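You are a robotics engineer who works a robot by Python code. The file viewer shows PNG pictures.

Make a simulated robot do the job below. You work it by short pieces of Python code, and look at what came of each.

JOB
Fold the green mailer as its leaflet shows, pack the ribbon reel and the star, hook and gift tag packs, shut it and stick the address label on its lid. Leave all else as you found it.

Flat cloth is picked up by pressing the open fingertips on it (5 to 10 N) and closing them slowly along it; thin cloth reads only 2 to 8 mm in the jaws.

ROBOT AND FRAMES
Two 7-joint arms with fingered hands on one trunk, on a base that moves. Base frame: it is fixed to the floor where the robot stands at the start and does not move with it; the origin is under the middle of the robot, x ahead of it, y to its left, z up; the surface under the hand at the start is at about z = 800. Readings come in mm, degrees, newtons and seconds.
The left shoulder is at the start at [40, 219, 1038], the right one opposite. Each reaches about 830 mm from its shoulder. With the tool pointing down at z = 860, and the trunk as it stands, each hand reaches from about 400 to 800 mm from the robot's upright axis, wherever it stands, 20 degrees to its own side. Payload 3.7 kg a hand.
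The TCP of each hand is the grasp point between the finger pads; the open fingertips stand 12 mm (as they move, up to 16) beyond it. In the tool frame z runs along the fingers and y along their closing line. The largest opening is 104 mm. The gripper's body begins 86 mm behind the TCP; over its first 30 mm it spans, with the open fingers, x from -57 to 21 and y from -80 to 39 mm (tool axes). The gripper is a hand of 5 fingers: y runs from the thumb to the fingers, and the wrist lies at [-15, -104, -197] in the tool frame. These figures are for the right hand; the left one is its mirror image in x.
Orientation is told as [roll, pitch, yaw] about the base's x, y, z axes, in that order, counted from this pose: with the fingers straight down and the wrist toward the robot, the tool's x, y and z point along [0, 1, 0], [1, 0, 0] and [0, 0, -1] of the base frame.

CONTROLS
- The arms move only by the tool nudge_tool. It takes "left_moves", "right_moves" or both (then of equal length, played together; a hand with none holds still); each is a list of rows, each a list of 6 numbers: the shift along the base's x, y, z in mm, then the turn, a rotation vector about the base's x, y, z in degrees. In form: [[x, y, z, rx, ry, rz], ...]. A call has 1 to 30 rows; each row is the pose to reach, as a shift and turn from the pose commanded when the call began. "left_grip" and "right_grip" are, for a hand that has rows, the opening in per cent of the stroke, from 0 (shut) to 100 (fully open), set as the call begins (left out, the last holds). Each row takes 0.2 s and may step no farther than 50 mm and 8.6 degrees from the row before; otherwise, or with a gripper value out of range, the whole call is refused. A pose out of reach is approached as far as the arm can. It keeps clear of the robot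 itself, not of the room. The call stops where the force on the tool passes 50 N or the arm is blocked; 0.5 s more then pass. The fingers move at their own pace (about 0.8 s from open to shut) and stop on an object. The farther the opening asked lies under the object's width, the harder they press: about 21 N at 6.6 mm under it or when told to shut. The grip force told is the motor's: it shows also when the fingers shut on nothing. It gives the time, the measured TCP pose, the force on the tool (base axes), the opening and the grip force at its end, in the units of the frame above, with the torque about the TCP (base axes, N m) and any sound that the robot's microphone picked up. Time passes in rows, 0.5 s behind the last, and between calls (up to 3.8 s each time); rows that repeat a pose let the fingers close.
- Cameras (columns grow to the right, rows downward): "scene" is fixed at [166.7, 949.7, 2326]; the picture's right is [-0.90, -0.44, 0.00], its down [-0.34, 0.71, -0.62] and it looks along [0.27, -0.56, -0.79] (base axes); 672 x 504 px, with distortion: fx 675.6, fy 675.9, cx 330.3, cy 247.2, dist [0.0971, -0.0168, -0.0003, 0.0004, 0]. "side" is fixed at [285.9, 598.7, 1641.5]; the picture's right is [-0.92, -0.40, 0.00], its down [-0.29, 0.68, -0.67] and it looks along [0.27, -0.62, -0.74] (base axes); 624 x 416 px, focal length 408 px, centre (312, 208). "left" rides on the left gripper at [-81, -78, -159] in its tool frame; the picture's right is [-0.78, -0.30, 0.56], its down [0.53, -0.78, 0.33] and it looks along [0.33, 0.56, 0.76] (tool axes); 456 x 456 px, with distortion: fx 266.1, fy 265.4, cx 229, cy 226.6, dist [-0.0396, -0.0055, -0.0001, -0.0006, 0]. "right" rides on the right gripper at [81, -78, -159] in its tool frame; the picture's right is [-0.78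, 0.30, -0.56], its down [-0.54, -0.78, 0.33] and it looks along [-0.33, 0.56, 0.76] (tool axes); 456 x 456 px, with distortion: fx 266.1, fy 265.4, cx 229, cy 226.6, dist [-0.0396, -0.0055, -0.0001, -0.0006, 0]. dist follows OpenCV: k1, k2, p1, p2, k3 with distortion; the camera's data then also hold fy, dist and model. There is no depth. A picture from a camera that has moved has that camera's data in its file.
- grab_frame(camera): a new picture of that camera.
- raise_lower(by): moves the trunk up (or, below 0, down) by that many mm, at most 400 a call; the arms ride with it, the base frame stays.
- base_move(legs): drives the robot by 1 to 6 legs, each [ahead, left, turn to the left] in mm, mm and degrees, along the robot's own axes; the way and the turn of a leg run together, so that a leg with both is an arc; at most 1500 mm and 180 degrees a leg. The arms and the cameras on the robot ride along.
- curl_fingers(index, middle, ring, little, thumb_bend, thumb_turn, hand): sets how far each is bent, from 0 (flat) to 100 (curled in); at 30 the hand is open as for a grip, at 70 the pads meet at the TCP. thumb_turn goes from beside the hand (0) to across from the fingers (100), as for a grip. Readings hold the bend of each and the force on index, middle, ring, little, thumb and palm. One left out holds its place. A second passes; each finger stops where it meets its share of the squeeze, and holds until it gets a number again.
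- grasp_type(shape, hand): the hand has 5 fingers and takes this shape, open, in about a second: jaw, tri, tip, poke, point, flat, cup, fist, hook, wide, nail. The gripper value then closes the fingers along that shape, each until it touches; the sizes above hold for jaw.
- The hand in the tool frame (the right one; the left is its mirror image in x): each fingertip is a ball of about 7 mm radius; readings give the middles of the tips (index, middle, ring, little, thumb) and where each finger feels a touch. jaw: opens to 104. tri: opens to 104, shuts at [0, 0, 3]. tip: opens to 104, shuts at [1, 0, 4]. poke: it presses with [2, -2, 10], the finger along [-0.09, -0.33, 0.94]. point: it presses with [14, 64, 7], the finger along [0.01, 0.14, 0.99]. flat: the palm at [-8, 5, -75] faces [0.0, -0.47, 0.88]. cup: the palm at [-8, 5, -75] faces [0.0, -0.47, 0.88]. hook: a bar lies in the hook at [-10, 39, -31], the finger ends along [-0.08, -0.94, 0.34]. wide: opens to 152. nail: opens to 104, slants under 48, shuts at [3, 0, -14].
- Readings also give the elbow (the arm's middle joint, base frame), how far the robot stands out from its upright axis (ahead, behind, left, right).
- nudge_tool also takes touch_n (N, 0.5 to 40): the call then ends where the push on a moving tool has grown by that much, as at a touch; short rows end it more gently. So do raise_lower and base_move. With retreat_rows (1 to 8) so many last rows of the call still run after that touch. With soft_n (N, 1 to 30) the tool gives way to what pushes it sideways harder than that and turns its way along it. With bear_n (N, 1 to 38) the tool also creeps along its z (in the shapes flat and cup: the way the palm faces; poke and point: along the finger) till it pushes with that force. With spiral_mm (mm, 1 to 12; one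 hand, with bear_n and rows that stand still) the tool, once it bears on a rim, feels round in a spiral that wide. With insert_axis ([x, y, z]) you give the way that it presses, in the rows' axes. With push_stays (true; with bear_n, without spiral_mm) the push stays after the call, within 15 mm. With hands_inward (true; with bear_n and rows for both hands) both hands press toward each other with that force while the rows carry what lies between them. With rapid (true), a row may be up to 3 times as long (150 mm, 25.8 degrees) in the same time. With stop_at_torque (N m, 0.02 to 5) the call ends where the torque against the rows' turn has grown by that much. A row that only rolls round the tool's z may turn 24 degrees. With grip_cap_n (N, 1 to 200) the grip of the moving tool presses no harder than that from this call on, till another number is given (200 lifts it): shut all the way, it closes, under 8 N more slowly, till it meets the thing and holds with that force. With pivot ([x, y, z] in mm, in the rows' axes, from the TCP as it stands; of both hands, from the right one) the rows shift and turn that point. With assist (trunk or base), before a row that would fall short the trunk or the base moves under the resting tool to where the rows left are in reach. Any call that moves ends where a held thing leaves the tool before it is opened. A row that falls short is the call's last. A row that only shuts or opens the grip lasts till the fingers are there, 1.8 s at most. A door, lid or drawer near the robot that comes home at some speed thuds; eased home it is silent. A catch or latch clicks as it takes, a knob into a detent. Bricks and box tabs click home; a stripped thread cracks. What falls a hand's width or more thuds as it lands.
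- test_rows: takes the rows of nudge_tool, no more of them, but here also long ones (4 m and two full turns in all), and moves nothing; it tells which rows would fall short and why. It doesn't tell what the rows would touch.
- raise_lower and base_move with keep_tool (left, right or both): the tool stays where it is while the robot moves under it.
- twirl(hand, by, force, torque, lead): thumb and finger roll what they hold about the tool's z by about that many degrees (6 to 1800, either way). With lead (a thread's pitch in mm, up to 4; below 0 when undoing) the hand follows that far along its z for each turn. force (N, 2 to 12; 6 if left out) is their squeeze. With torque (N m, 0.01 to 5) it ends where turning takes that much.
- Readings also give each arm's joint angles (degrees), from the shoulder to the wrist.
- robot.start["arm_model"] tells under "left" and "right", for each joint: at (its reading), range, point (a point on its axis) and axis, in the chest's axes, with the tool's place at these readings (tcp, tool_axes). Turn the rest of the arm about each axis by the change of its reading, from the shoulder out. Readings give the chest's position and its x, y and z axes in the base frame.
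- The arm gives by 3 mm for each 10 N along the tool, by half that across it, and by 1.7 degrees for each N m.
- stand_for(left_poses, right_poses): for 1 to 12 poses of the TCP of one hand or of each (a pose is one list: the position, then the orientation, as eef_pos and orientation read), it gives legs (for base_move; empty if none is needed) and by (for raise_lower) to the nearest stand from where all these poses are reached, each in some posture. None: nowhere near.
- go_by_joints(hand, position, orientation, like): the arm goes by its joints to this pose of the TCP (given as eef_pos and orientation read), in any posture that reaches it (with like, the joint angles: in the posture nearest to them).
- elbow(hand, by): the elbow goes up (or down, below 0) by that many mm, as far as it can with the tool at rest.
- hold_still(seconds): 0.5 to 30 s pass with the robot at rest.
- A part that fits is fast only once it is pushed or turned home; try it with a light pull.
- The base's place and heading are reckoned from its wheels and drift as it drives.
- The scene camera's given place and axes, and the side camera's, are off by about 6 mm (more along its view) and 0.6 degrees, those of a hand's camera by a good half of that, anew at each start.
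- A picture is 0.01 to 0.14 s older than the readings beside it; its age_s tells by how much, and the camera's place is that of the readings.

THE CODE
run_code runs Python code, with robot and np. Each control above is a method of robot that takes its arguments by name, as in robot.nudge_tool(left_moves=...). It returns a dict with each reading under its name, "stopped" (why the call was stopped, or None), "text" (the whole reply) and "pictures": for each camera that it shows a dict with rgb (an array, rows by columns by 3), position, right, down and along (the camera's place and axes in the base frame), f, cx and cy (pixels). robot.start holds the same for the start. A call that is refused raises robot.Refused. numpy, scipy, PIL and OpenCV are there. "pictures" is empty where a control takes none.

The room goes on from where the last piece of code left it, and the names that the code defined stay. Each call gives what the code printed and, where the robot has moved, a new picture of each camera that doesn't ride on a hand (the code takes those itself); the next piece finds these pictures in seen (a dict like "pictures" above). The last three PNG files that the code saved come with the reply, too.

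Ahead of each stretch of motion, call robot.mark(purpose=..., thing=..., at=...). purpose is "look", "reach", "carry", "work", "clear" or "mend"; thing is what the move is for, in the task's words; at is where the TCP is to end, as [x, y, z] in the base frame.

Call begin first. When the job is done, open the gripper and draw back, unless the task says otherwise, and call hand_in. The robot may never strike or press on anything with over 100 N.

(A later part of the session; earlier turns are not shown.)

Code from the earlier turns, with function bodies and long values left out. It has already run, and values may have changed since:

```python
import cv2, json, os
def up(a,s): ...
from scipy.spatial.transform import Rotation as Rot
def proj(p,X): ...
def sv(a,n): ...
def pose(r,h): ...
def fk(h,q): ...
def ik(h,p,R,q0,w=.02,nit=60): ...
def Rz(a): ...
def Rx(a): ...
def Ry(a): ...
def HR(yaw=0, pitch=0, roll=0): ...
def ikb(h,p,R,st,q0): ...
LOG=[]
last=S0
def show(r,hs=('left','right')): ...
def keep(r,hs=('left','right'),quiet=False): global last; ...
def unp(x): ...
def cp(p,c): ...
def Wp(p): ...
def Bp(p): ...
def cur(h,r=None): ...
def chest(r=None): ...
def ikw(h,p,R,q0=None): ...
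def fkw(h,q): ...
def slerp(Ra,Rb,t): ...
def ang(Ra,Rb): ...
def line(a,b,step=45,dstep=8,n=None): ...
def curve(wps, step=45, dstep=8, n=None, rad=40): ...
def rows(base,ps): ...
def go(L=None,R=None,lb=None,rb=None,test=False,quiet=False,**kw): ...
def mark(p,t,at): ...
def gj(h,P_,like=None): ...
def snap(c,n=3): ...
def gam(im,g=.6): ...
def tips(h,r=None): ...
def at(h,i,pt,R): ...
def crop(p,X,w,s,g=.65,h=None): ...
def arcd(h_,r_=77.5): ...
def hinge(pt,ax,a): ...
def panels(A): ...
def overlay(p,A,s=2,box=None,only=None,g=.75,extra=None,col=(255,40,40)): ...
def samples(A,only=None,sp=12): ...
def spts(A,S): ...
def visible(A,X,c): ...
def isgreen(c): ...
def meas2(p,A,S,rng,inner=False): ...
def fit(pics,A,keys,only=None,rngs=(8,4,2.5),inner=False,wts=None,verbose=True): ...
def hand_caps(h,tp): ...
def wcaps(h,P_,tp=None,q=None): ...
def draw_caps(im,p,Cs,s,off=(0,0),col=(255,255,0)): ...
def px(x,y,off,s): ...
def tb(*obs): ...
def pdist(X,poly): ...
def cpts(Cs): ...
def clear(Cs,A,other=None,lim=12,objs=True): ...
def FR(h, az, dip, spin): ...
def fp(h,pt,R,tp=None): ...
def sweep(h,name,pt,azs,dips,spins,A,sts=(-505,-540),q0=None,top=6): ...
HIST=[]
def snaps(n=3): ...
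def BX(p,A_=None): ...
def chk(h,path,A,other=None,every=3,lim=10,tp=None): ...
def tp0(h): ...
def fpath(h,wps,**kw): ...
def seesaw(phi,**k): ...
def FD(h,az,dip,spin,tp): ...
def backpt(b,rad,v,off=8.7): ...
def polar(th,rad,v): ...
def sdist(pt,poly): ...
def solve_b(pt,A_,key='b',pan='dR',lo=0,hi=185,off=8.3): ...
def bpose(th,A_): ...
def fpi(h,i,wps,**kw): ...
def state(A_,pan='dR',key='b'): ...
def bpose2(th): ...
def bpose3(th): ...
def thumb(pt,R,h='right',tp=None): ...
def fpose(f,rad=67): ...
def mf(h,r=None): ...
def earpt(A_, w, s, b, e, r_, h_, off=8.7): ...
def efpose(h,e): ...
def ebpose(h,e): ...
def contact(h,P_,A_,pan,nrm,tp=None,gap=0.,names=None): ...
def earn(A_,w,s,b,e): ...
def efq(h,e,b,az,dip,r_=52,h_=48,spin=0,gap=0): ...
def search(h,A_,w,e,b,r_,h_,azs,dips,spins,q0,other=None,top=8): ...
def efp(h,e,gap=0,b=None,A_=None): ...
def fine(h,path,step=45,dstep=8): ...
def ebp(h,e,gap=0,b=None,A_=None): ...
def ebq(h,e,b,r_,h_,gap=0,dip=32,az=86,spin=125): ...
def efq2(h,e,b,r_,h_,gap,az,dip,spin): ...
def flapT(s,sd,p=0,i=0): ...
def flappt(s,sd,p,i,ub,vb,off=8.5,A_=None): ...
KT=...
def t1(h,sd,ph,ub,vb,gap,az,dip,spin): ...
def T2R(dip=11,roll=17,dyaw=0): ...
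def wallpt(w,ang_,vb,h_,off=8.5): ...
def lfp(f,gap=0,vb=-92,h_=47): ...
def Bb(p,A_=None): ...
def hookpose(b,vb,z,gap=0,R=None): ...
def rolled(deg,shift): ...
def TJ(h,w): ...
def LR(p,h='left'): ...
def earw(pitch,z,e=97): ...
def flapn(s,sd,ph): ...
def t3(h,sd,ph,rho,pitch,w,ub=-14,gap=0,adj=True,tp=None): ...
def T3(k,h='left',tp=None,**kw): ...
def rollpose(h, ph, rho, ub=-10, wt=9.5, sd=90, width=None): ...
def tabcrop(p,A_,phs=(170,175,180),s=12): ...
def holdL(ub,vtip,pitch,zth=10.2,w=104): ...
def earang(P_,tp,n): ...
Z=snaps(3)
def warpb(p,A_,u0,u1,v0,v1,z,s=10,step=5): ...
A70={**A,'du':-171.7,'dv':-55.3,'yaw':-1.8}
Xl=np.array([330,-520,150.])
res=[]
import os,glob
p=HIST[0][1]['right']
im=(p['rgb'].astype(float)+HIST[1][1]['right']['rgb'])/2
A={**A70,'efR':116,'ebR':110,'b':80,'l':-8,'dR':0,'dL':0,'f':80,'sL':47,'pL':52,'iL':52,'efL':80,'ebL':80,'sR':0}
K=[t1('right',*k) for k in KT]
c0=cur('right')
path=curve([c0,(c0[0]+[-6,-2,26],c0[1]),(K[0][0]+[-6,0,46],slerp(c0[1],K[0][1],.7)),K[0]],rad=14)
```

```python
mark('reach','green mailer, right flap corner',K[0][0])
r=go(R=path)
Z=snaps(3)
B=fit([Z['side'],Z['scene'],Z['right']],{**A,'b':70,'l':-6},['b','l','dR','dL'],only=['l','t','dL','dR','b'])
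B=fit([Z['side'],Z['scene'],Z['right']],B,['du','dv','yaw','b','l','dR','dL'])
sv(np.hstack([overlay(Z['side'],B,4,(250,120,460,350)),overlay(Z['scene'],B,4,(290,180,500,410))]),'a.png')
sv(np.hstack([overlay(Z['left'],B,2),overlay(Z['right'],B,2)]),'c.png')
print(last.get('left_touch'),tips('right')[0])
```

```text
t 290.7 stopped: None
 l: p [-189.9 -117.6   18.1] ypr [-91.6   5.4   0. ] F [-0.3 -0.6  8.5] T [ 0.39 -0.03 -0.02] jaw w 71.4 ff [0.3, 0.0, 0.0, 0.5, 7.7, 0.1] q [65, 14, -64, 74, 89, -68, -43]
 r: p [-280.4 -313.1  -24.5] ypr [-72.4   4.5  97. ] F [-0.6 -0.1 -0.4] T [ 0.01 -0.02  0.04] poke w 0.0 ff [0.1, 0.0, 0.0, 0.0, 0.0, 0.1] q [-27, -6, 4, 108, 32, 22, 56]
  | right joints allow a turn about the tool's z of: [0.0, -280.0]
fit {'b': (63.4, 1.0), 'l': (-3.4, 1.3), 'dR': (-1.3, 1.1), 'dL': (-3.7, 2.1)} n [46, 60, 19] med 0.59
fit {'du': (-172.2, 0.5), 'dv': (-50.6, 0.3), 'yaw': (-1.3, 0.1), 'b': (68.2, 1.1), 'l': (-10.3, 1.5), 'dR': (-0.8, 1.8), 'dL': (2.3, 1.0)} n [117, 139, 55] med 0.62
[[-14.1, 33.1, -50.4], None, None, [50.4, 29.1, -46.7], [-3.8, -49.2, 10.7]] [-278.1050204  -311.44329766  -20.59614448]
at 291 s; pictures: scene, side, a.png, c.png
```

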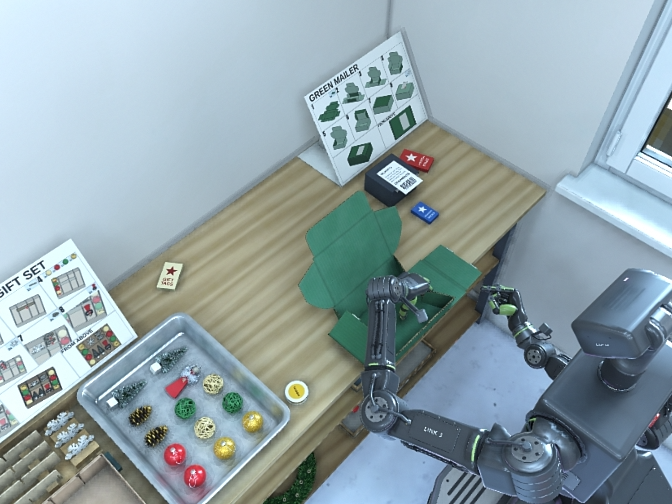

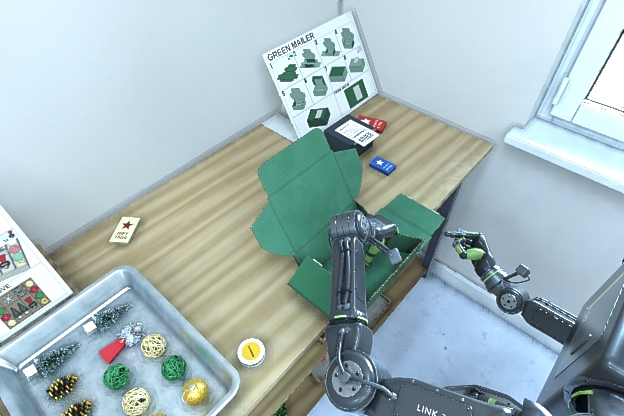

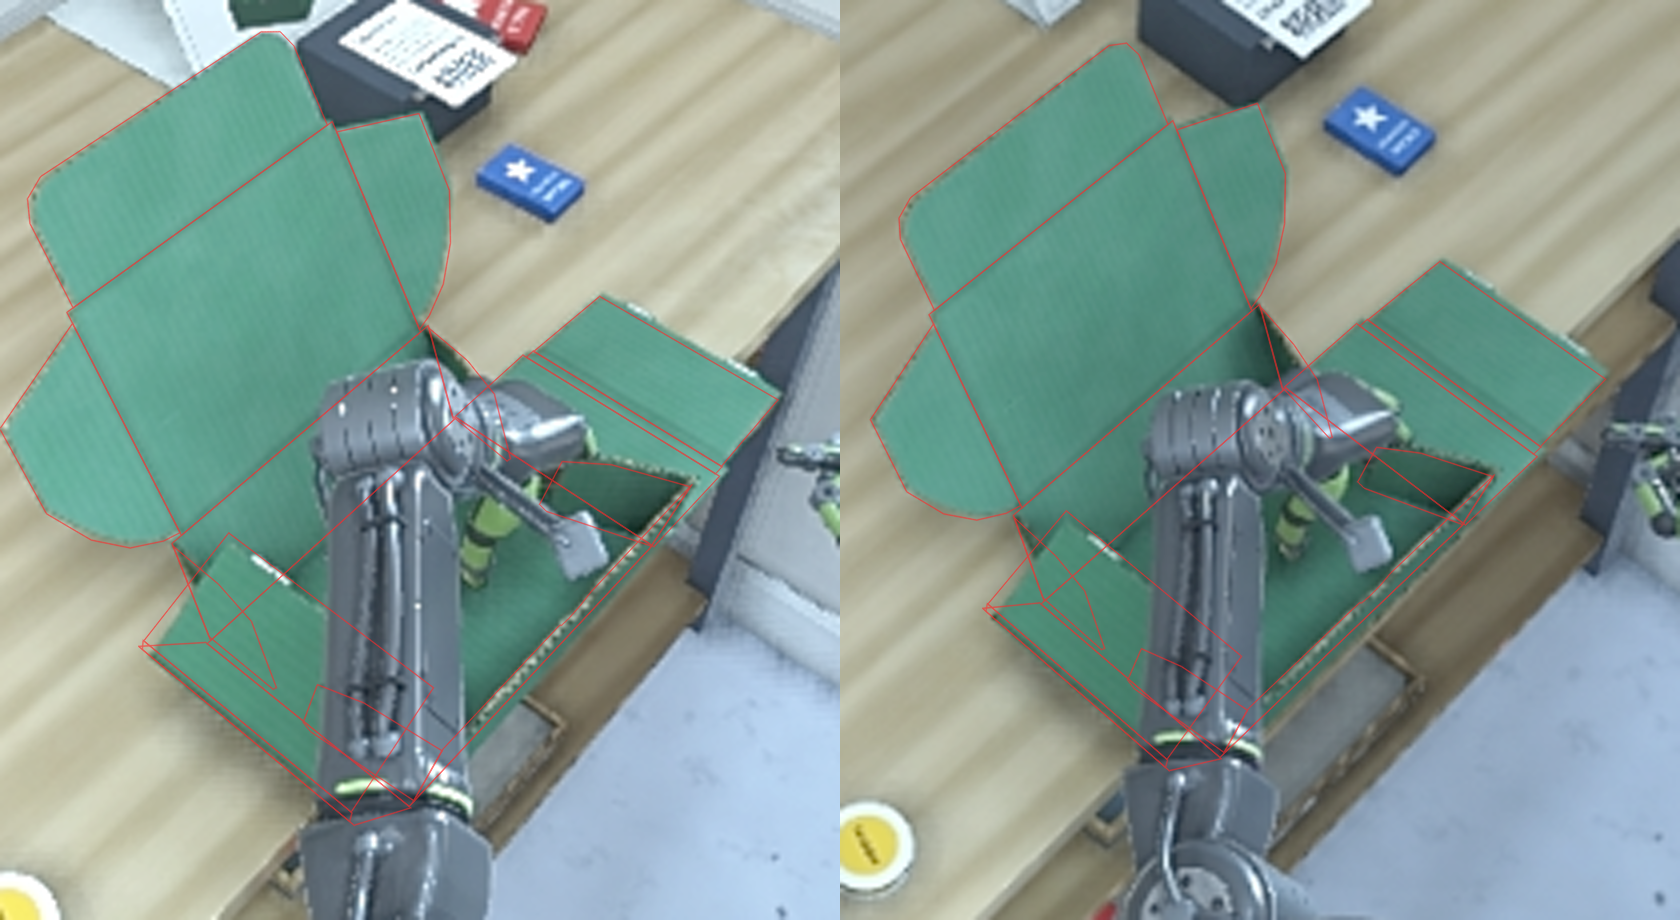

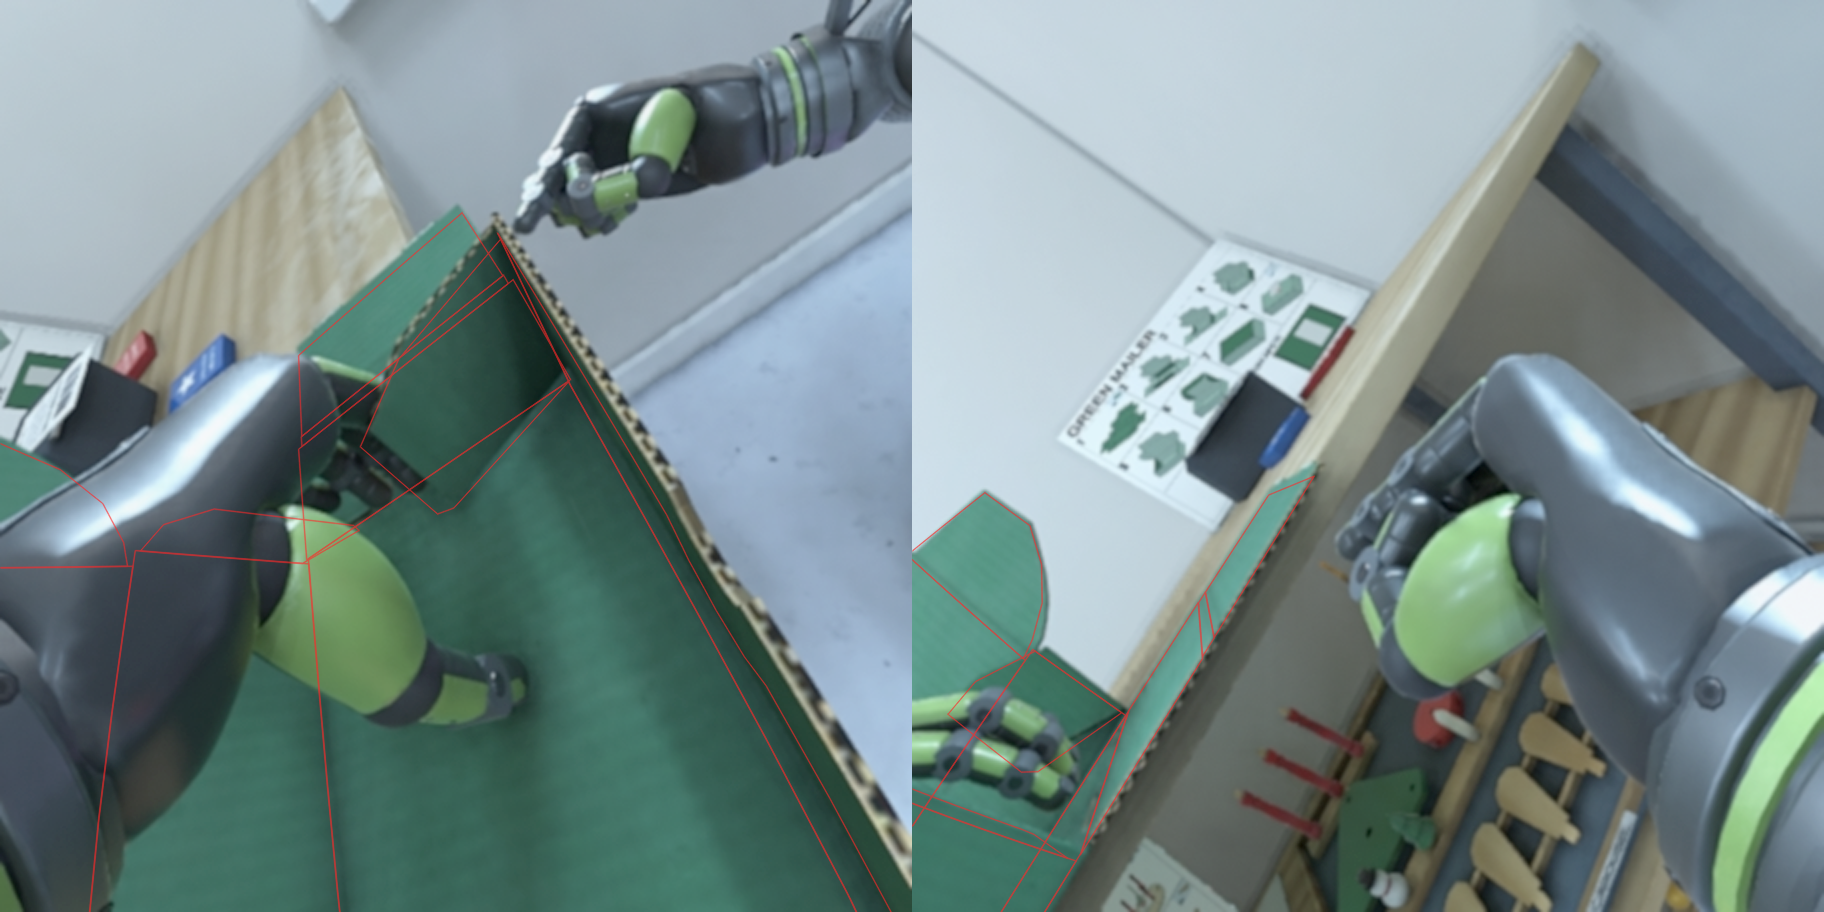

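```python
A={**B,'dv':-53,'f':77,'sL':46,'pL':51,'iL':51}
CL=wcaps('left',cur('left'))
X,r_,nm=cpts(CL)
for s_ in (80,84,86,88,90):
    for ph in (0,15,30):
        P=panels({**A,'sR':s_,'pR':ph/2,'iR':ph/2}); print(s_,ph,[round((pdist(X,P[k])-r_-1.5).min(),1) for k in('sR','iR')],end=' | ')
    print()
KR=[(0,0,-56,258,9,38,0,85),(0,0,-56,258,0,38,0,85),(14,2,-54,258,0,40,2,82),(29,3,-52,259,0,43,5,78),(44,3,-50,260,0,46,8,74),(59,3,-48,260,0,50,12,70),(73,3,-46,261,0,54,17,64),(84,3,-45,262,0,57,21,60),(86,10,-45,262,0,59,24,56)]
K=[t1('right',*k) for k in KR]
path=fine('right',K,step=42)
print(len(path),go(R=path,test=True))
chk('right',path,None,other=[cur('left')],every=2,lim=10)
```

```text
80 0 [np.float64(-2.9), np.float64(16.9)] | 80 15 [np.float64(-2.9), np.float64(16.3)] | 80 30 [np.float64(-2.9), np.float64(15.5)] | 
84 0 [np.float64(-5.1), np.float64(13.2)] | 84 15 [np.float64(-5.1), np.float64(12.5)] | 84 30 [np.float64(-5.1), np.float64(11.8)] | 
86 0 [np.float64(-6.2), np.float64(11.3)] | 86 15 [np.float64(-6.2), np.float64(10.5)] | 86 30 [np.float64(-6.2), np.float64(9.6)] | 
88 0 [np.float64(-7.3), np.float64(9.2)] | 88 15 [np.float64(-7.3), np.float64(8.4)] | 88 30 [np.float64(-7.3), np.float64(7.6)] | 
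90 0 [np.float64(-9.4), np.float64(7.2)] | 90 15 [np.float64(-9.4), np.float64(6.3)] | 90 30 [np.float64(-9.4), np.float64(5.4)] | 
11 every row is in reach
right fingertips at the last pose, as now bent (base frame): [[329.0, -72.0, 944.0], [285.0, -99.0, 939.0], [280.0, -110.0, 926.0], [275.0, -120.0, 917.0], [288.0, -87.0, 950.0]]
r 0 [-259. -312.  -21.] e0 m31 [-23, 8, -8, 105, 65, 33, 30] {}
r 2 [-237. -311.   -9.] e0 m39 [-16, 20, -19, 105, 83, 44, 19] {}
r 4 [-232. -299.   62.] e0 m26 [-16, 25, -16, 118, 95, 38, 1] {}
r 6 [-227. -252.  117.] e0 m18 [-9, 36, -24, 126, 109, 40, -18] {}
r 8 [-224. -222.  133.] e0 m16 [0, 44, -34, 128, 113, 42, -22] {}
r 10 [-221. -184.  142.] e0 m17 [13, 51, -46, 127, 116, 41, -25] {}
at 291 s; pictures: scene, side
```

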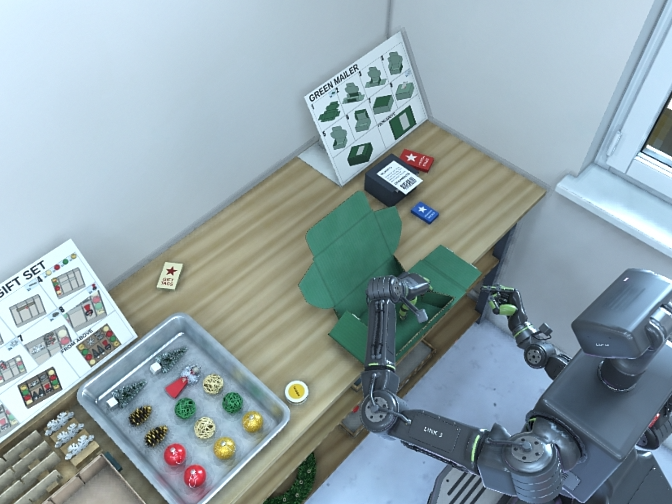

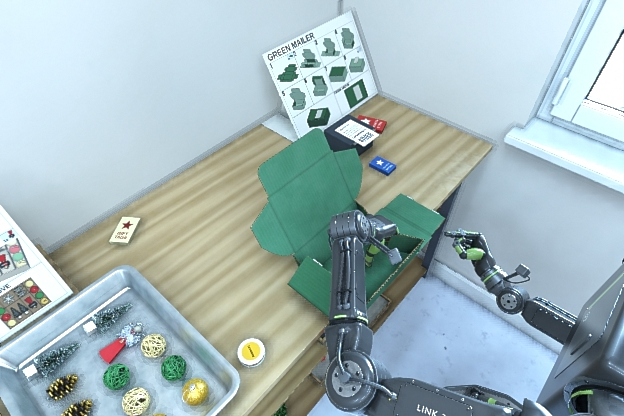

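```python
KR=[(0,0,-56,258,9,38,0,85),(0,0,-56,258,0,38,0,85),(14,2,-54,258,0,40,2,82),(29,3,-52,259,0,43,5,78),(44,3,-50,260,0,46,8,74),(58,3,-48,260,0,50,12,70),(70,3,-46,261,0,53,16,65),(77,10,-45,262,0,56,20,61),(78,26,-45,262,0,59,25,55)]
K=[t1('right',*k) for k in KR]
path=fine('right',K,step=45)
mark('work','green mailer: fold the right side wall up',K[-1][0])
r=go(R=path)
Z=snaps(3)
B=fit([Z['side'],Z['scene']],{**A,'sR':78,'pR':13,'iR':13},['du','dv','yaw','b','l','sR','pR','iR'])
sv(np.hstack([overlay(Z['side'],B,4,(250,120,460,350)),overlay(Z['scene'],B,4,(290,180,500,410))]),'a.png')
sv(np.hstack([overlay(Z['left'],B,2),overlay(Z['right'],B,2)]),'c.png')
print(last.get('left_touch'),last.get('right_touch'))
```

```text
t 293.4 stopped: None
 l: p [-190.6 -116.5   17.9] ypr [-91.6   5.2   0. ] F [0.  0.9 8.7] T [0.42 0.01 0.03] jaw w 65.9 ff [0.5, 0.0, 0.0, 0.4, 8.7, 0.1] q [65, 14, -64, 74, 89, -68, -43]
 r: p [-220.9 -186.2  140.3] ypr [-37.8  39.1  78.3] F [-0.5 -0.8 -1. ] T [ 0.02 -0.03  0.02] poke w 0.0 ff [0.6, 0.0, 0.0, 0.1, 0.0, 0.0] q [-9, 10, -5, 128, 32, -14, 32]
  | right joints allow a turn about the tool's z of: [20.0, -280.0]
fit {'du': (-176.2, 0.3), 'dv': (-50.8, 0.3), 'yaw': (-1.3, 0.1), 'b': (63.0, 0.8), 'l': (-7.9, 1.2), 'sR': (85.9, 1.1), 'pR': (0.1, 6.2), 'iR': (10.6, 5.9)} n [147, 152] med 0.26
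[[-13.9, 33.4, -50.7], None, None, None, [-3.4, -48.0, 11.2]] [[4.5, -3.0, 8.1], None, None, None, None]
at 293 s; pictures: scene, side, a.png, c.png
```

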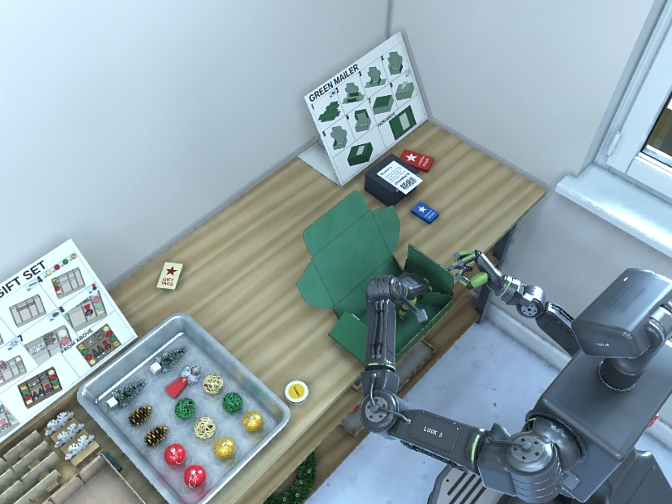

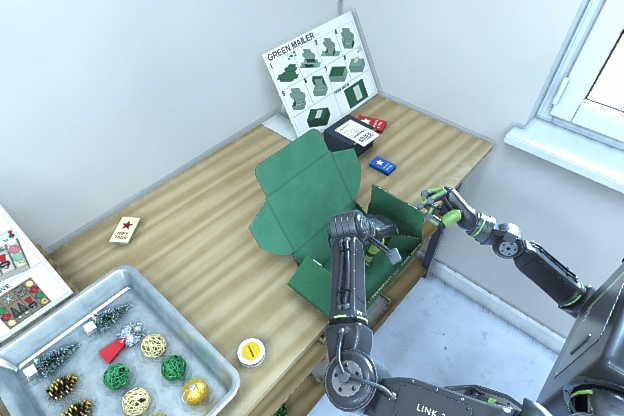

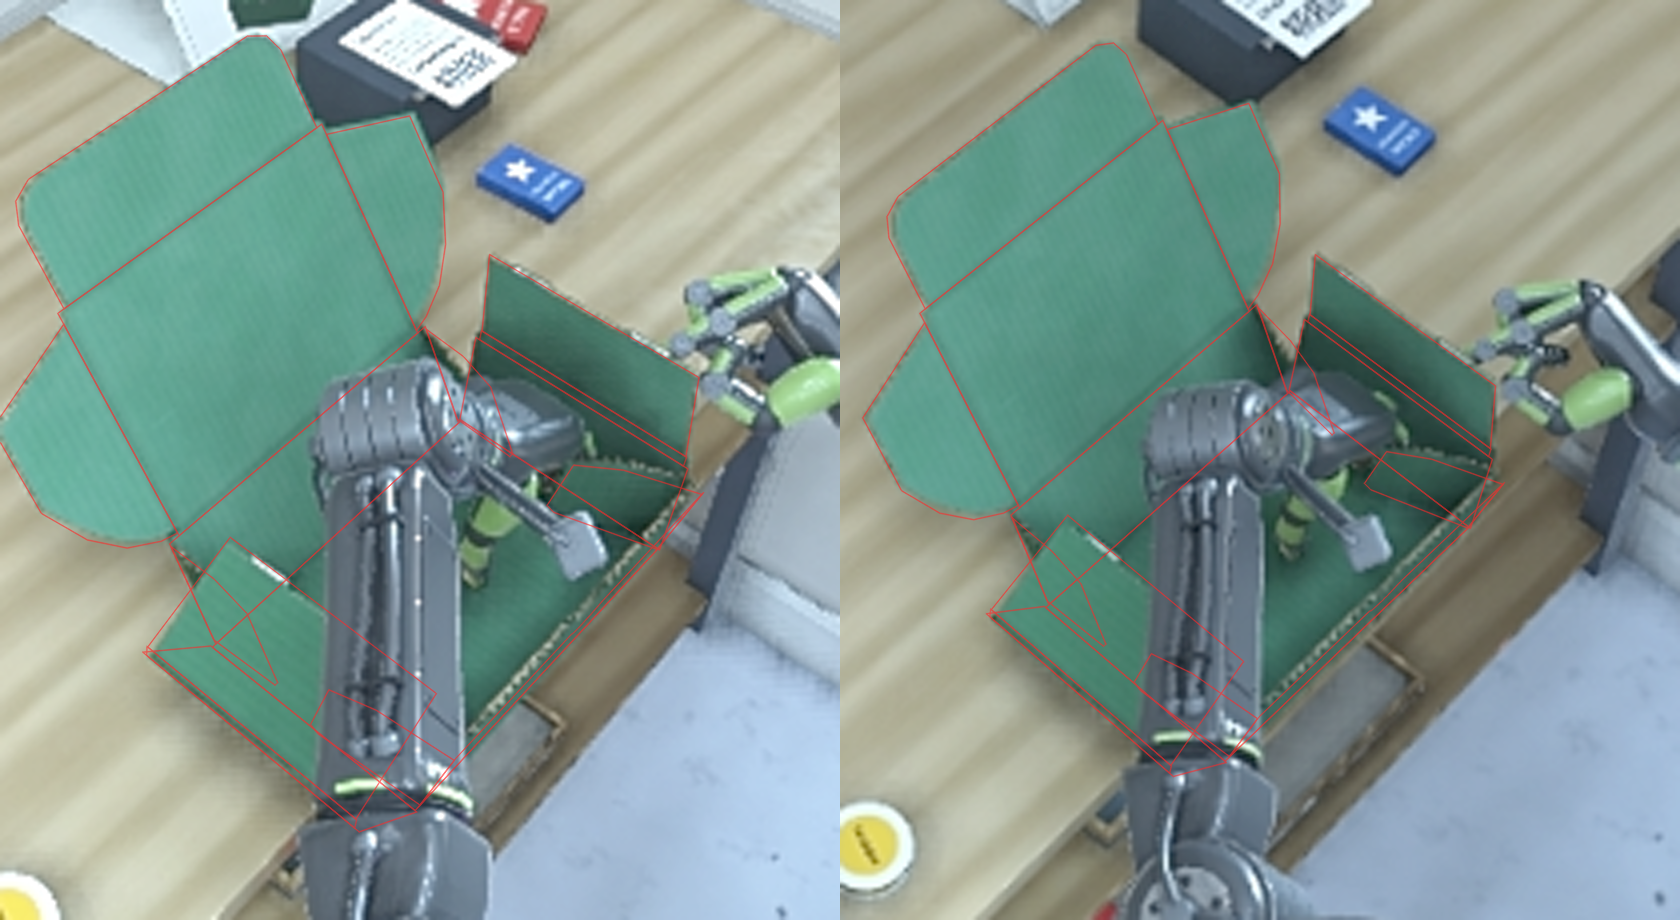

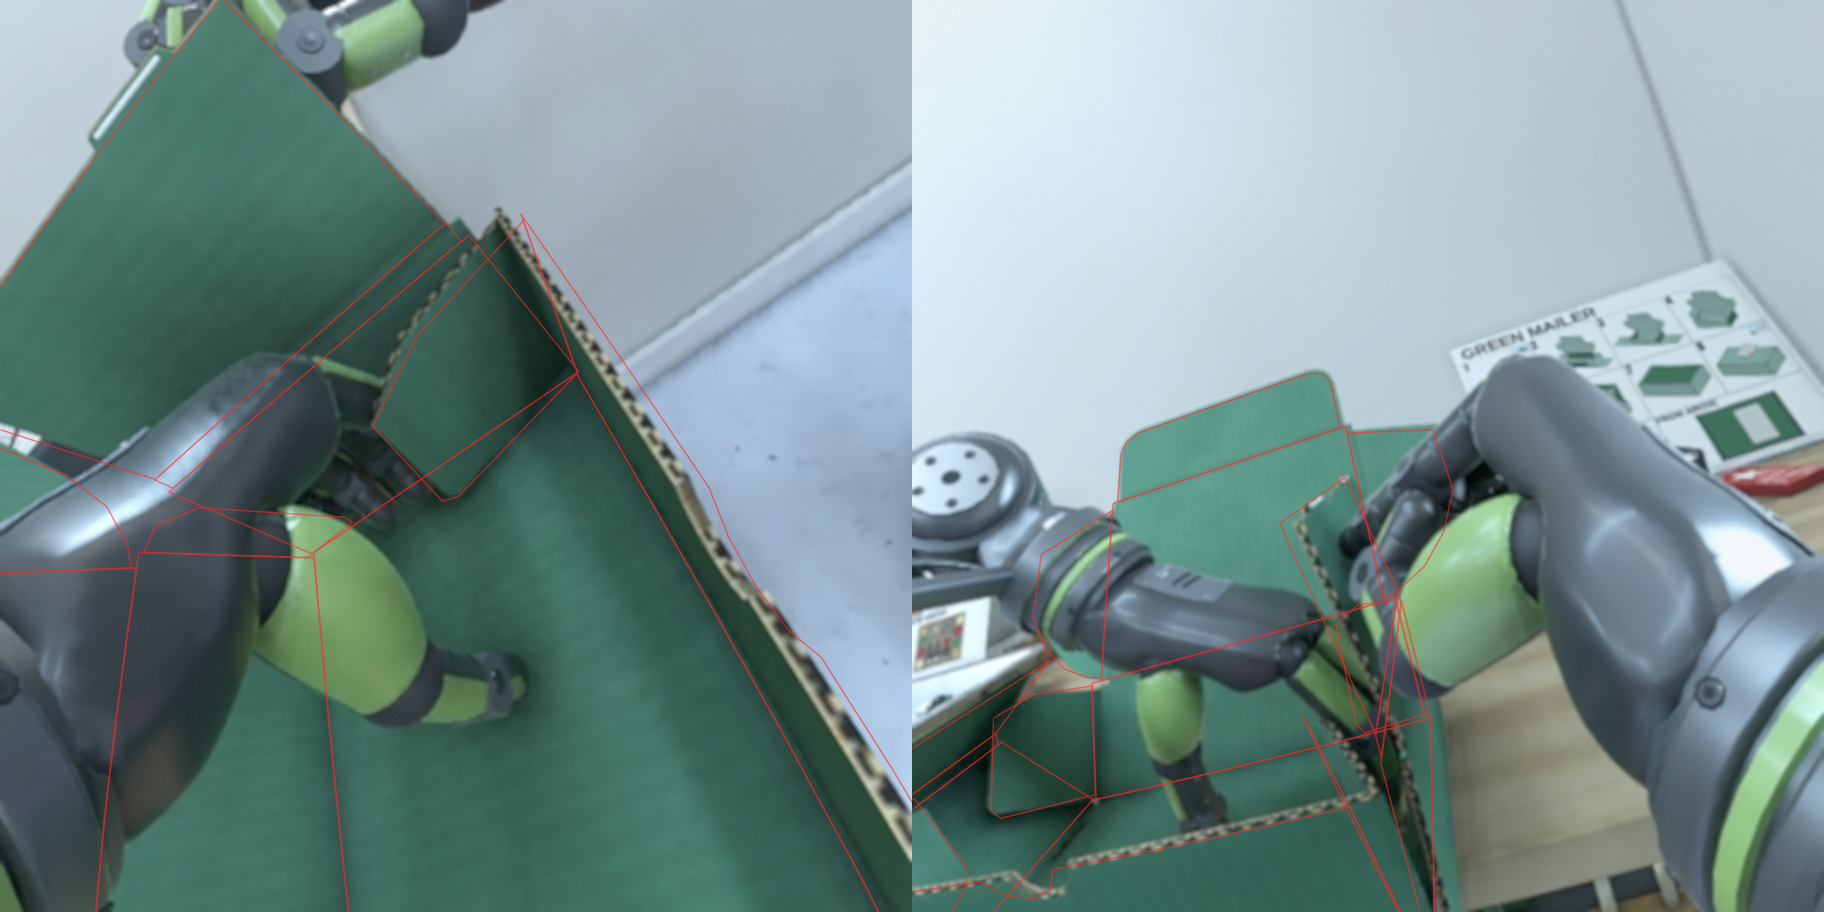

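```python
ims=[]
for i in (40,41,44,45,48,49,50,51,53):
    im=gam(up(HIST[i][1]['side']['rgb'][200:370,235:415],3),.7).copy(); cv2.putText(im,str(HIST[i][0]),(5,20),0,.7,(255,0,0),2); ims.append(im)
sv(np.vstack([np.hstack(ims[:3]),np.hstack(ims[3:6]),np.hstack(ims[6:])]),'a.png')
sv(np.hstack([crop(Z['right'],BX([55,120,50],B),110,7),crop(Z['side'],BX([70,130,70],B),55,14)]),'b.png')
```

```text
at 293 s; pictures: a.png, b.png
```

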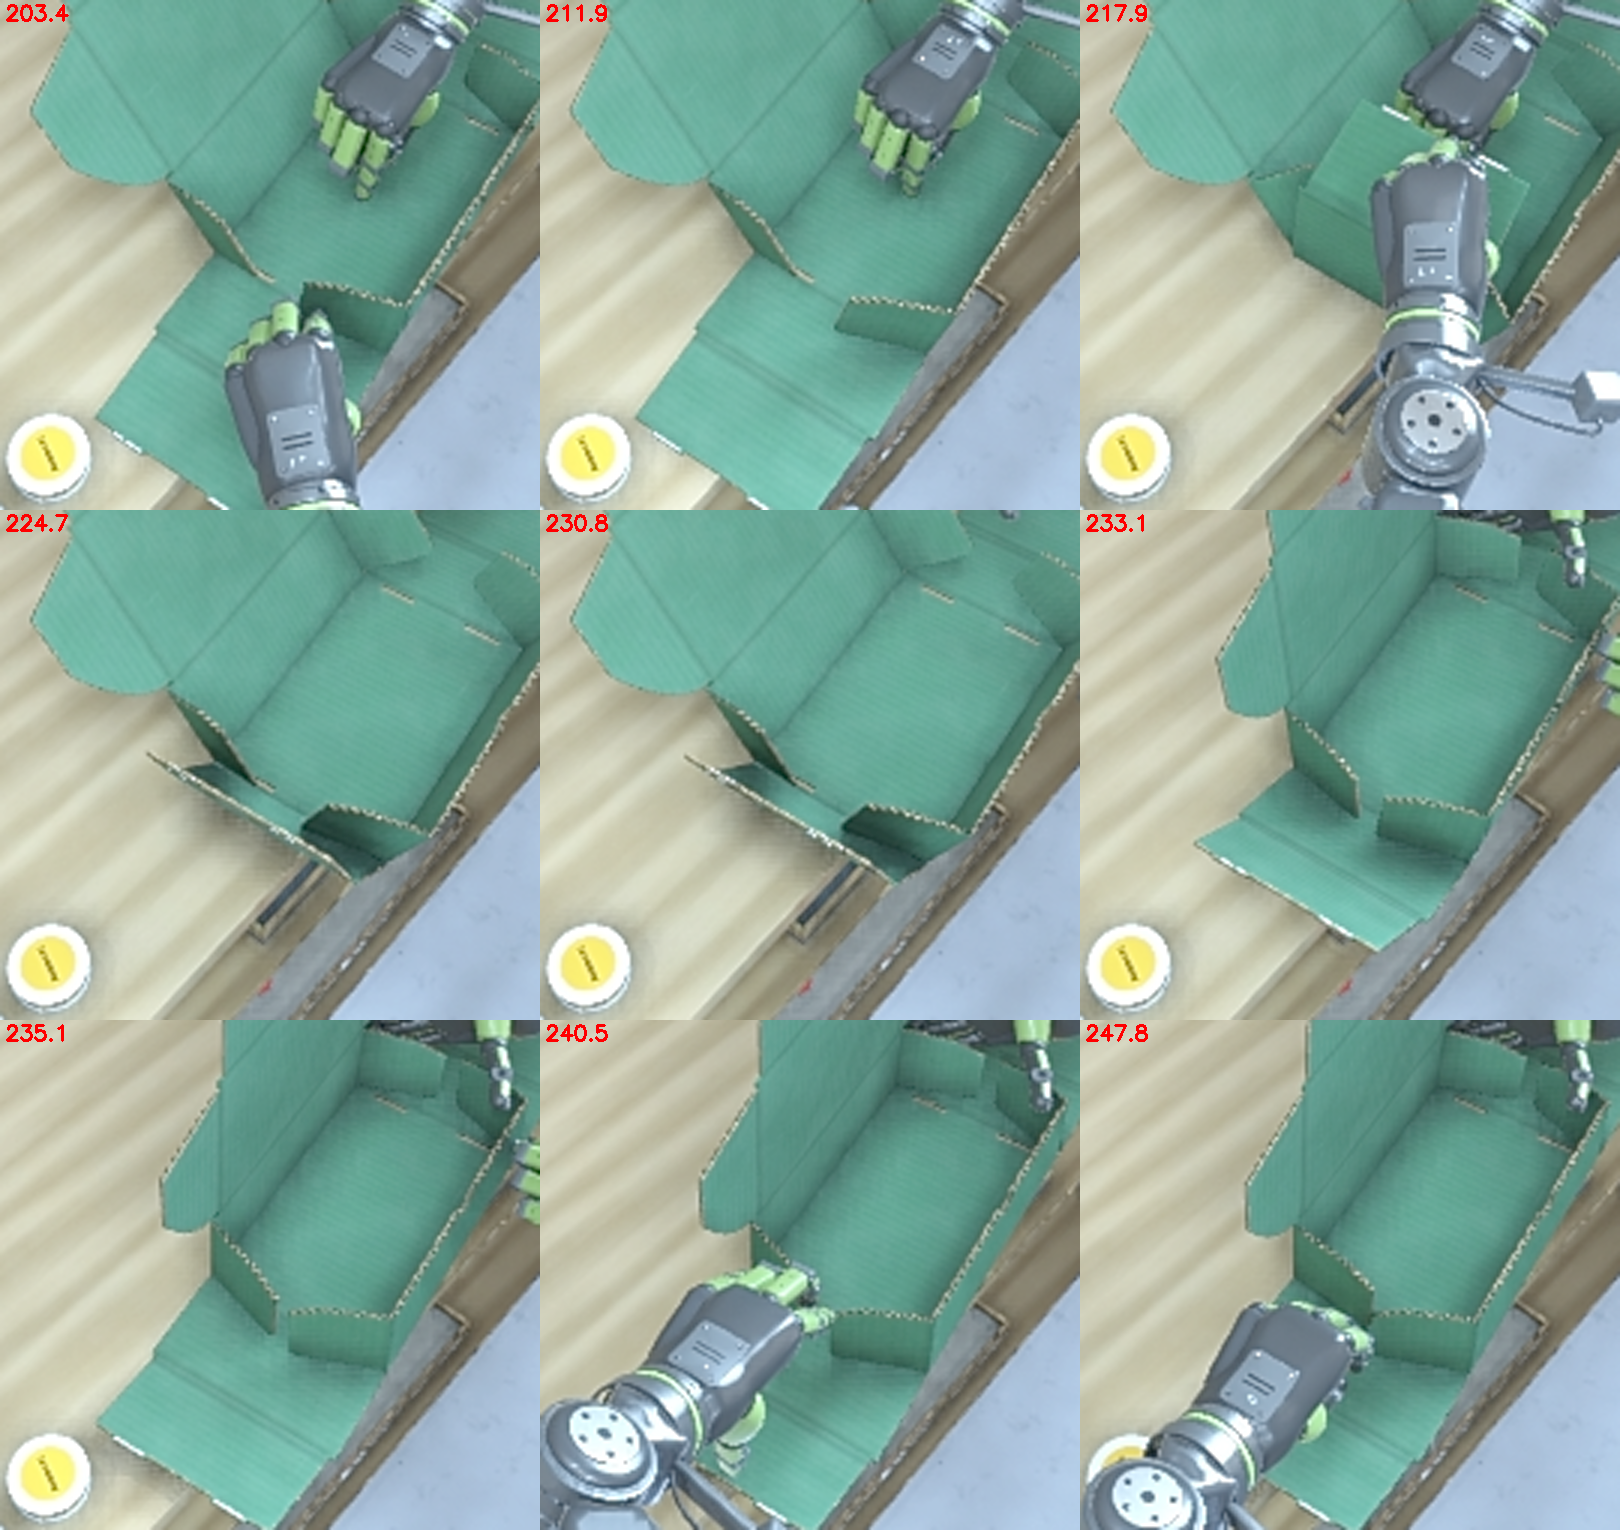

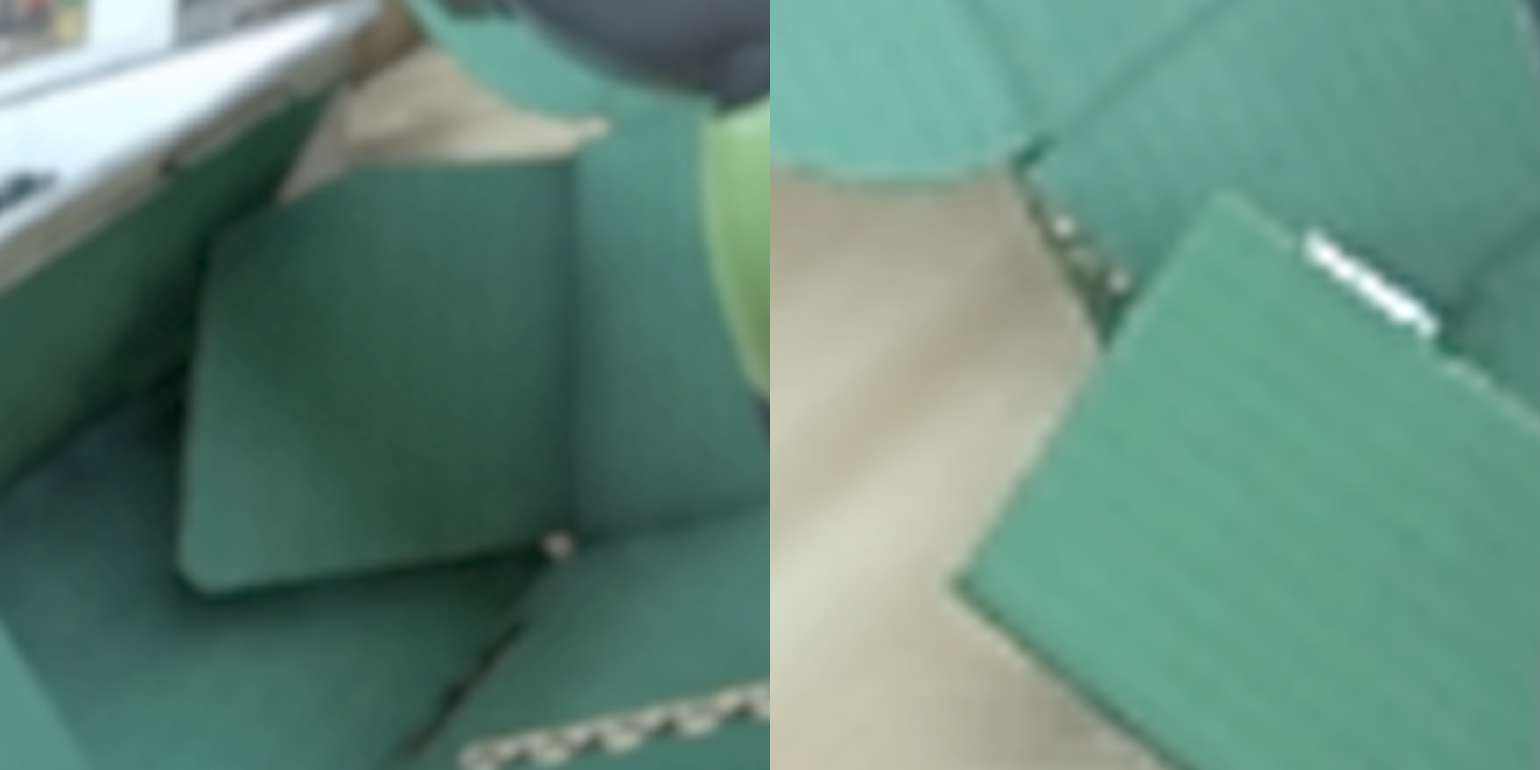

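```python
A={**B,'du':-173.5,'dv':-52.5,'f':78,'sL':46,'pL':51,'iL':51,'efL':74,'ebL':72}
def thpose(h,ub,vb,z,pitch,w,A_=None):
    s=1 if h=='left' else -1; tp=TJ(h,w)
    return fp(h,BX([ub,s*vb,z],A_),LR(pitch,h),tp[4])
Ar={**A,'sR':43,'pR':2,'iR':2,'efR':74,'ebR':70}
cl=cur('left');cr=cur('right')
preL=thpose('left',-4,190,52,41,72)
wl=[cl,(cl[0]+[0,0,112],cl[1]),(BX([-12,75,140]),LR(22)),(preL[0]+[0,2,26],LR(38)),preL]
pl=curve(wl,step=44,rad=30)
chk('left',pl,Ar,every=1,lim=12,tp=TJ('left',70))
# right: fingers high behind the dust flap, thumb low on the side wall
def HW(dyaw,roll,dip):
    z=Rz(dyaw)@np.array([0,np.cos(np.radians(dip)),-np.sin(np.radians(dip))]); y=Rz(dyaw)@np.array([1.,0,0])
    y=Rot.from_rotvec(z*np.radians(-roll)).as_matrix()@y
    return Rz(A['yaw'])@np.stack([np.cross(y,z),y,z],1)
print(HW(0,40,0).round(2))
for r in LOG:
    if r['right_shape']=='wide': print(r['t'],r['right_gripper_width'],r['right_bend'],r['right_fingertips']); 
```

```text
l 0 [-191. -116.   57.] e0 m38 [69, 15, -65, 75, 92, -69, -40] {}
l 1 [-191. -116.   97.] e0 m38 [74, 15, -66, 76, 95, -71, -37] {}
l 2 [-190. -100.  129.] e0 m41 [76, 18, -63, 78, 98, -73, -37] {}
l 3 [-188.  -61.  134.] e0 m41 [72, 24, -58, 81, 101, -74, -42] {}
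l 4 [-186.  -22.  137.] e0 m39 [67, 29, -51, 82, 104, -76, -47] {}
l 5 [-184.   17.  138.] e0 m37 [62, 33, -44, 82, 108, -78, -53] {'t3-iL': 4.1}
l 6 [-180.   56.  129.] e0 m33 [55, 34, -35, 78, 111, -82, -60] {'t3-iL': 9.7}
l 7 [-176.   92.  116.] e0 m28 [50, 34, -27, 72, 115, -87, -68] {}
l 8 [-174.  108.   85.] e0 m25 [46, 32, -22, 65, 116, -90, -76] {'m3-iL': 1.1, 'i3-iL': 1.7, 'r3-iL': 5.2, 't3-sL': 7.3, 't3-pL': 7.3, 't3-iL': 11.7}
[[-0.64  0.77  0.02]
 [ 0.01 -0.02  1.  ]
 [ 0.77  0.64  0.  ]]
229.7 127.1 [14.0, 19.0, 18.0, 15.0, 0.0, 86.0] [[6.3, 81.8, -13.8], [-10.4, 78.3, -10.9], [-28.2, 76.2, -13.0], [-45.6, 68.4, -27.6], [0.1, -82.9, -14.3]]
230.8 131.6 [23.0, 23.0, 21.0, 13.0, 0.0, 100.0] [[6.7, 72.3, -5.9], [-10.4, 72.3, -4.2], [-27.4, 72.6, -7.8], [-42.9, 68.9, -28.8], [-0.2, -72.8, -6.2]]
233.1 131.7 [22.0, 23.0, 20.0, 13.0, 0.0, 100.0] [[6.7, 72.3, -5.9], [-10.8, 72.9, -5.0], [-26.9, 75.3, -8.3], [-42.9, 68.9, -28.8], [-0.1, -72.4, -7.1]]
235.1 130.2 [22.0, 23.0, 21.0, 13.0, 0.0, 100.0] [[5.6, 72.0, -4.8], [-10.8, 72.9, -5.0], [-28.7, 72.4, -7.8], [-42.9, 68.9, -28.8], [0.1, -72.8, -5.8]]
236.3 131.2 [22.0, 23.0, 21.0, 13.0, 0.0, 100.0] [[5.6, 72.0, -4.8], [-10.8, 72.9, -5.0], [-27.0, 72.3, -8.3], [-42.9, 68.9, -28.8], [1.8, -74.6, -5.7]]
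239.6 131.1 [22.0, 23.0, 21.0, 13.0, 0.0, 100.0] [[6.1, 73.3, -6.3], [-10.8, 72.9, -5.0], [-27.0, 72.3, -8.3], [-42.9, 68.9, -28.8], [-0.2, -74.0, -5.8]]
240.5 132.5 [23.0, 23.0, 21.0, 13.0, 0.0, 100.0] [[5.6, 72.5, -6.1], [-10.8, 72.9, -5.0], [-27.7, 73.1, -8.1], [-42.9, 68.9, -28.8], [0.4, -74.6, -7.2]]
243.3 126.9 [23.0, 24.0, 20.0, 23.0, 0.0, 100.0] [[5.6, 71.7, -4.9], [-11.3, 70.3, -1.6], [-28.9, 74.2, -8.3], [-42.7, 62.0, -23.0], [5.7, -71.5, -5.3]]
246.3 126.7 [24.0, 24.0, 21.0, 23.0, 0.0, 100.0] [[5.6, 71.7, -4.9], [-11.3, 70.3, -1.6], [-27.1, 71.6, -6.7], [-42.7, 62.0, -23.0], [5.7, -71.5, -5.3]]
247.8 126.7 [24.0, 24.0, 21.0, 23.0, 0.0, 100.0] [[5.6, 71.7, -4.9], [-11.3, 70.3, -1.6], [-27.1, 71.6, -6.7], [-42.7, 62.0, -23.0], [5.7, -71.5, -5.3]]
249.9 126.7 [24.0, 24.0, 21.0, 23.0, 0.0, 100.0] [[5.9, 70.0, -4.5], [-11.3, 70.3, -1.6], [-27.1, 71.6, -6.7], [-42.7, 62.0, -23.0], [4.4, -70.4, -4.9]]
250.9 126.7 [24.0, 24.0, 22.0, 23.0, 0.0, 100.0] [[5.9, 70.0, -4.5], [-11.3, 70.3, -1.6], [-27.1, 71.6, -6.7], [-42.7, 62.0, -23.0], [4.4, -70.4, -4.9]]
252.8 127.4 [23.0, 24.0, 21.0, 23.0, 0.0, 100.0] [[5.5, 71.5, -5.5], [-11.2, 69.2, -2.9], [-28.0, 72.8, -8.3], [-42.7, 62.0, -23.0], [5.8, -72.3, -5.3]]
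255.1 127.5 [22.0, 24.0, 21.0, 23.0, 0.0, 100.0] [[5.7, 72.3, -4.5], [-11.2, 69.2, -2.9], [-28.0, 72.8, -8.3], [-42.7, 62.0, -23.0], [4.9, -71.3, -5.0]]
257.2 127.1 [23.0, 24.0, 21.0, 23.0, 0.0, 100.0] [[5.7, 72.3, -4.5], [-11.2, 69.2, -2.9], [-28.0, 72.8, -8.3], [-42.7, 62.0, -23.0], [4.9, -71.3, -5.0]]
258.5 118.0 [27.0, 27.0, 23.0, 28.0, 38.0, 96.0] [[5.8, 65.1, -1.6], [-11.5, 64.9, 0.6], [-26.6, 71.7, -6.5], [-42.9, 60.0, -20.6], [3.4, -59.1, 0.2]]
259.6 119.5 [27.0, 27.0, 23.0, 29.0, 8.0, 96.0] [[6.2, 65.2, -2.6], [-10.4, 65.2, 0.4], [-26.6, 71.7, -6.5], [-43.1, 58.6, -19.8], [2.8, -64.7, -1.9]]
260.6 118.2 [27.0, 27.0, 23.0, 29.0, 11.0, 96.0] [[6.3, 65.6, -2.3], [-10.4, 65.2, 0.4], [-26.6, 71.7, -6.5], [-43.1, 58.6, -19.8], [2.5, -66.8, -2.7]]
263.4 118.2 [27.0, 27.0, 23.0, 28.0, 10.0, 96.0] [[6.3, 65.6, -2.3], [-10.5, 65.3, 1.0], [-26.6, 71.7, -6.5], [-43.1, 58.6, -19.8], [2.5, -66.8, -2.7]]
265.2 118.2 [27.0, 27.0, 23.0, 29.0, 10.0, 96.0] [[6.3, 65.6, -2.3], [-10.5, 65.3, 1.0], [-26.6, 71.7, -6.5], [-43.1, 58.6, -19.8], [2.5, -66.8, -2.7]]
266.2 118.2 [27.0, 27.0, 23.0, 29.0, 10.0, 96.0] [[6.3, 65.6, -2.3], [-10.5, 65.3, 1.0], [-26.6, 71.7, -6.5], [-43.1, 58.6, -19.8], [2.5, -66.8, -2.7]]
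268.3 118.8 [27.0, 27.0, 23.0, 28.0, 9.0, 96.0] [[6.3, 65.6, -2.3], [-10.7, 65.6, -0.1], [-26.6, 71.7, -6.5], [-43.6, 59.5, -20.2], [2.3, -66.1, -2.2]]
269.7 122.1 [25.0, 25.0, 23.0, 22.0, 0.0, 99.0] [[6.3, 68.4, -2.6], [-11.2, 69.0, -2.2], [-26.9, 69.6, -6.0], [-42.9, 62.7, -22.8], [0.2, -68.5, -4.0]]
271.0 122.1 [25.0, 25.0, 23.0, 22.0, 0.0, 99.0] [[6.3, 68.4, -2.6], [-11.2, 69.0, -2.2], [-26.9, 69.6, -6.0], [-42.9, 62.7, -22.8], [0.2, -68.5, -4.0]]
at 293 s; pictures: none, as the robot has not moved
```

```python
tpl=np.array(last['left_fingertips']); th=tips('left')[4]
print(Bb(th))
for pitch in (20,26,32,38):
    P_=fp('left',th,LR(pitch),tpl[4]); C=wcaps('left',P_,tpl); q,e,m,_=ikw('left',*P_)
    print(pitch,round(m),[clear(C,{**A,'sR':s_,'pR':3,'iR':3,'efR':0,'ebR':0},lim=3,objs=False) for s_ in (105,112)])
```

```text
[-15.49339633 -21.67976007  11.40443636]
20 40 [{'m1-iR': -8.5, 'm2-sR': -8.1, 'r1-iR': -7.4, 'r1-pR': -7.2, 'm3-sR': -7.1, 'r2-iR': -6.9, 'm1-pR': -6.7}, {'i1-iR': -9.5, 'r1-iR': -9.5, 'm1-iR': -9.4, 'l2-sR': -8.8, 'i2-sR': -8.4, 'l2-pR': -8.4, 'l1-iR': -8.1}]
26 40 [{'m1-iR': -9.2, 'm2-iR': -8.7, 'm2-pR': -7.8, 'm2-sR': -7.6, 'm3-sR': -6.6, 'r1-iR': -2.6, 'r2-iR': -2.1}, {'m1-iR': -9.6, 'i1-iR': -9.4, 'r1-iR': -9.4, 'i2-iR': -8.9, 'i2-sR': -8.3, 'r2-sR': -8.3, 'i2-pR': -8.3}]
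32 39 [{'cuff-iL': -8.5, 'wrist-iL': -5.7, 'm2-sR': -4.0, 'm2-pR': -3.7, 'm1-iR': -3.6, 'm2-iR': -3.3, 'm3-sR': -3.0}, {'m1-iR': -9.6, 'r1-iR': -9.6, 'r2-iR': -9.1, 'cuff-iL': -8.5, 'm3-sR': -7.6, 'r2-pR': -7.5, 'r2-sR': -6.8}]
38 37 [{'cuff-iL': -24.5, 'wrist-iL': -13.2, 'm2-iR': 0.2, 'm2-pR': 0.3, 'm3-iR': 1.2, 'm3-pR': 1.3, 't3-base': 1.5}, {'cuff-iL': -24.5, 'wrist-iL': -13.2, 'm1-iR': -8.7, 'm2-pR': -8.3, 'm2-iR': -8.3, 'm3-pR': -7.3, 'm3-iR': -7.3}]
at 293 s; pictures: none, as the robot has not moved
```

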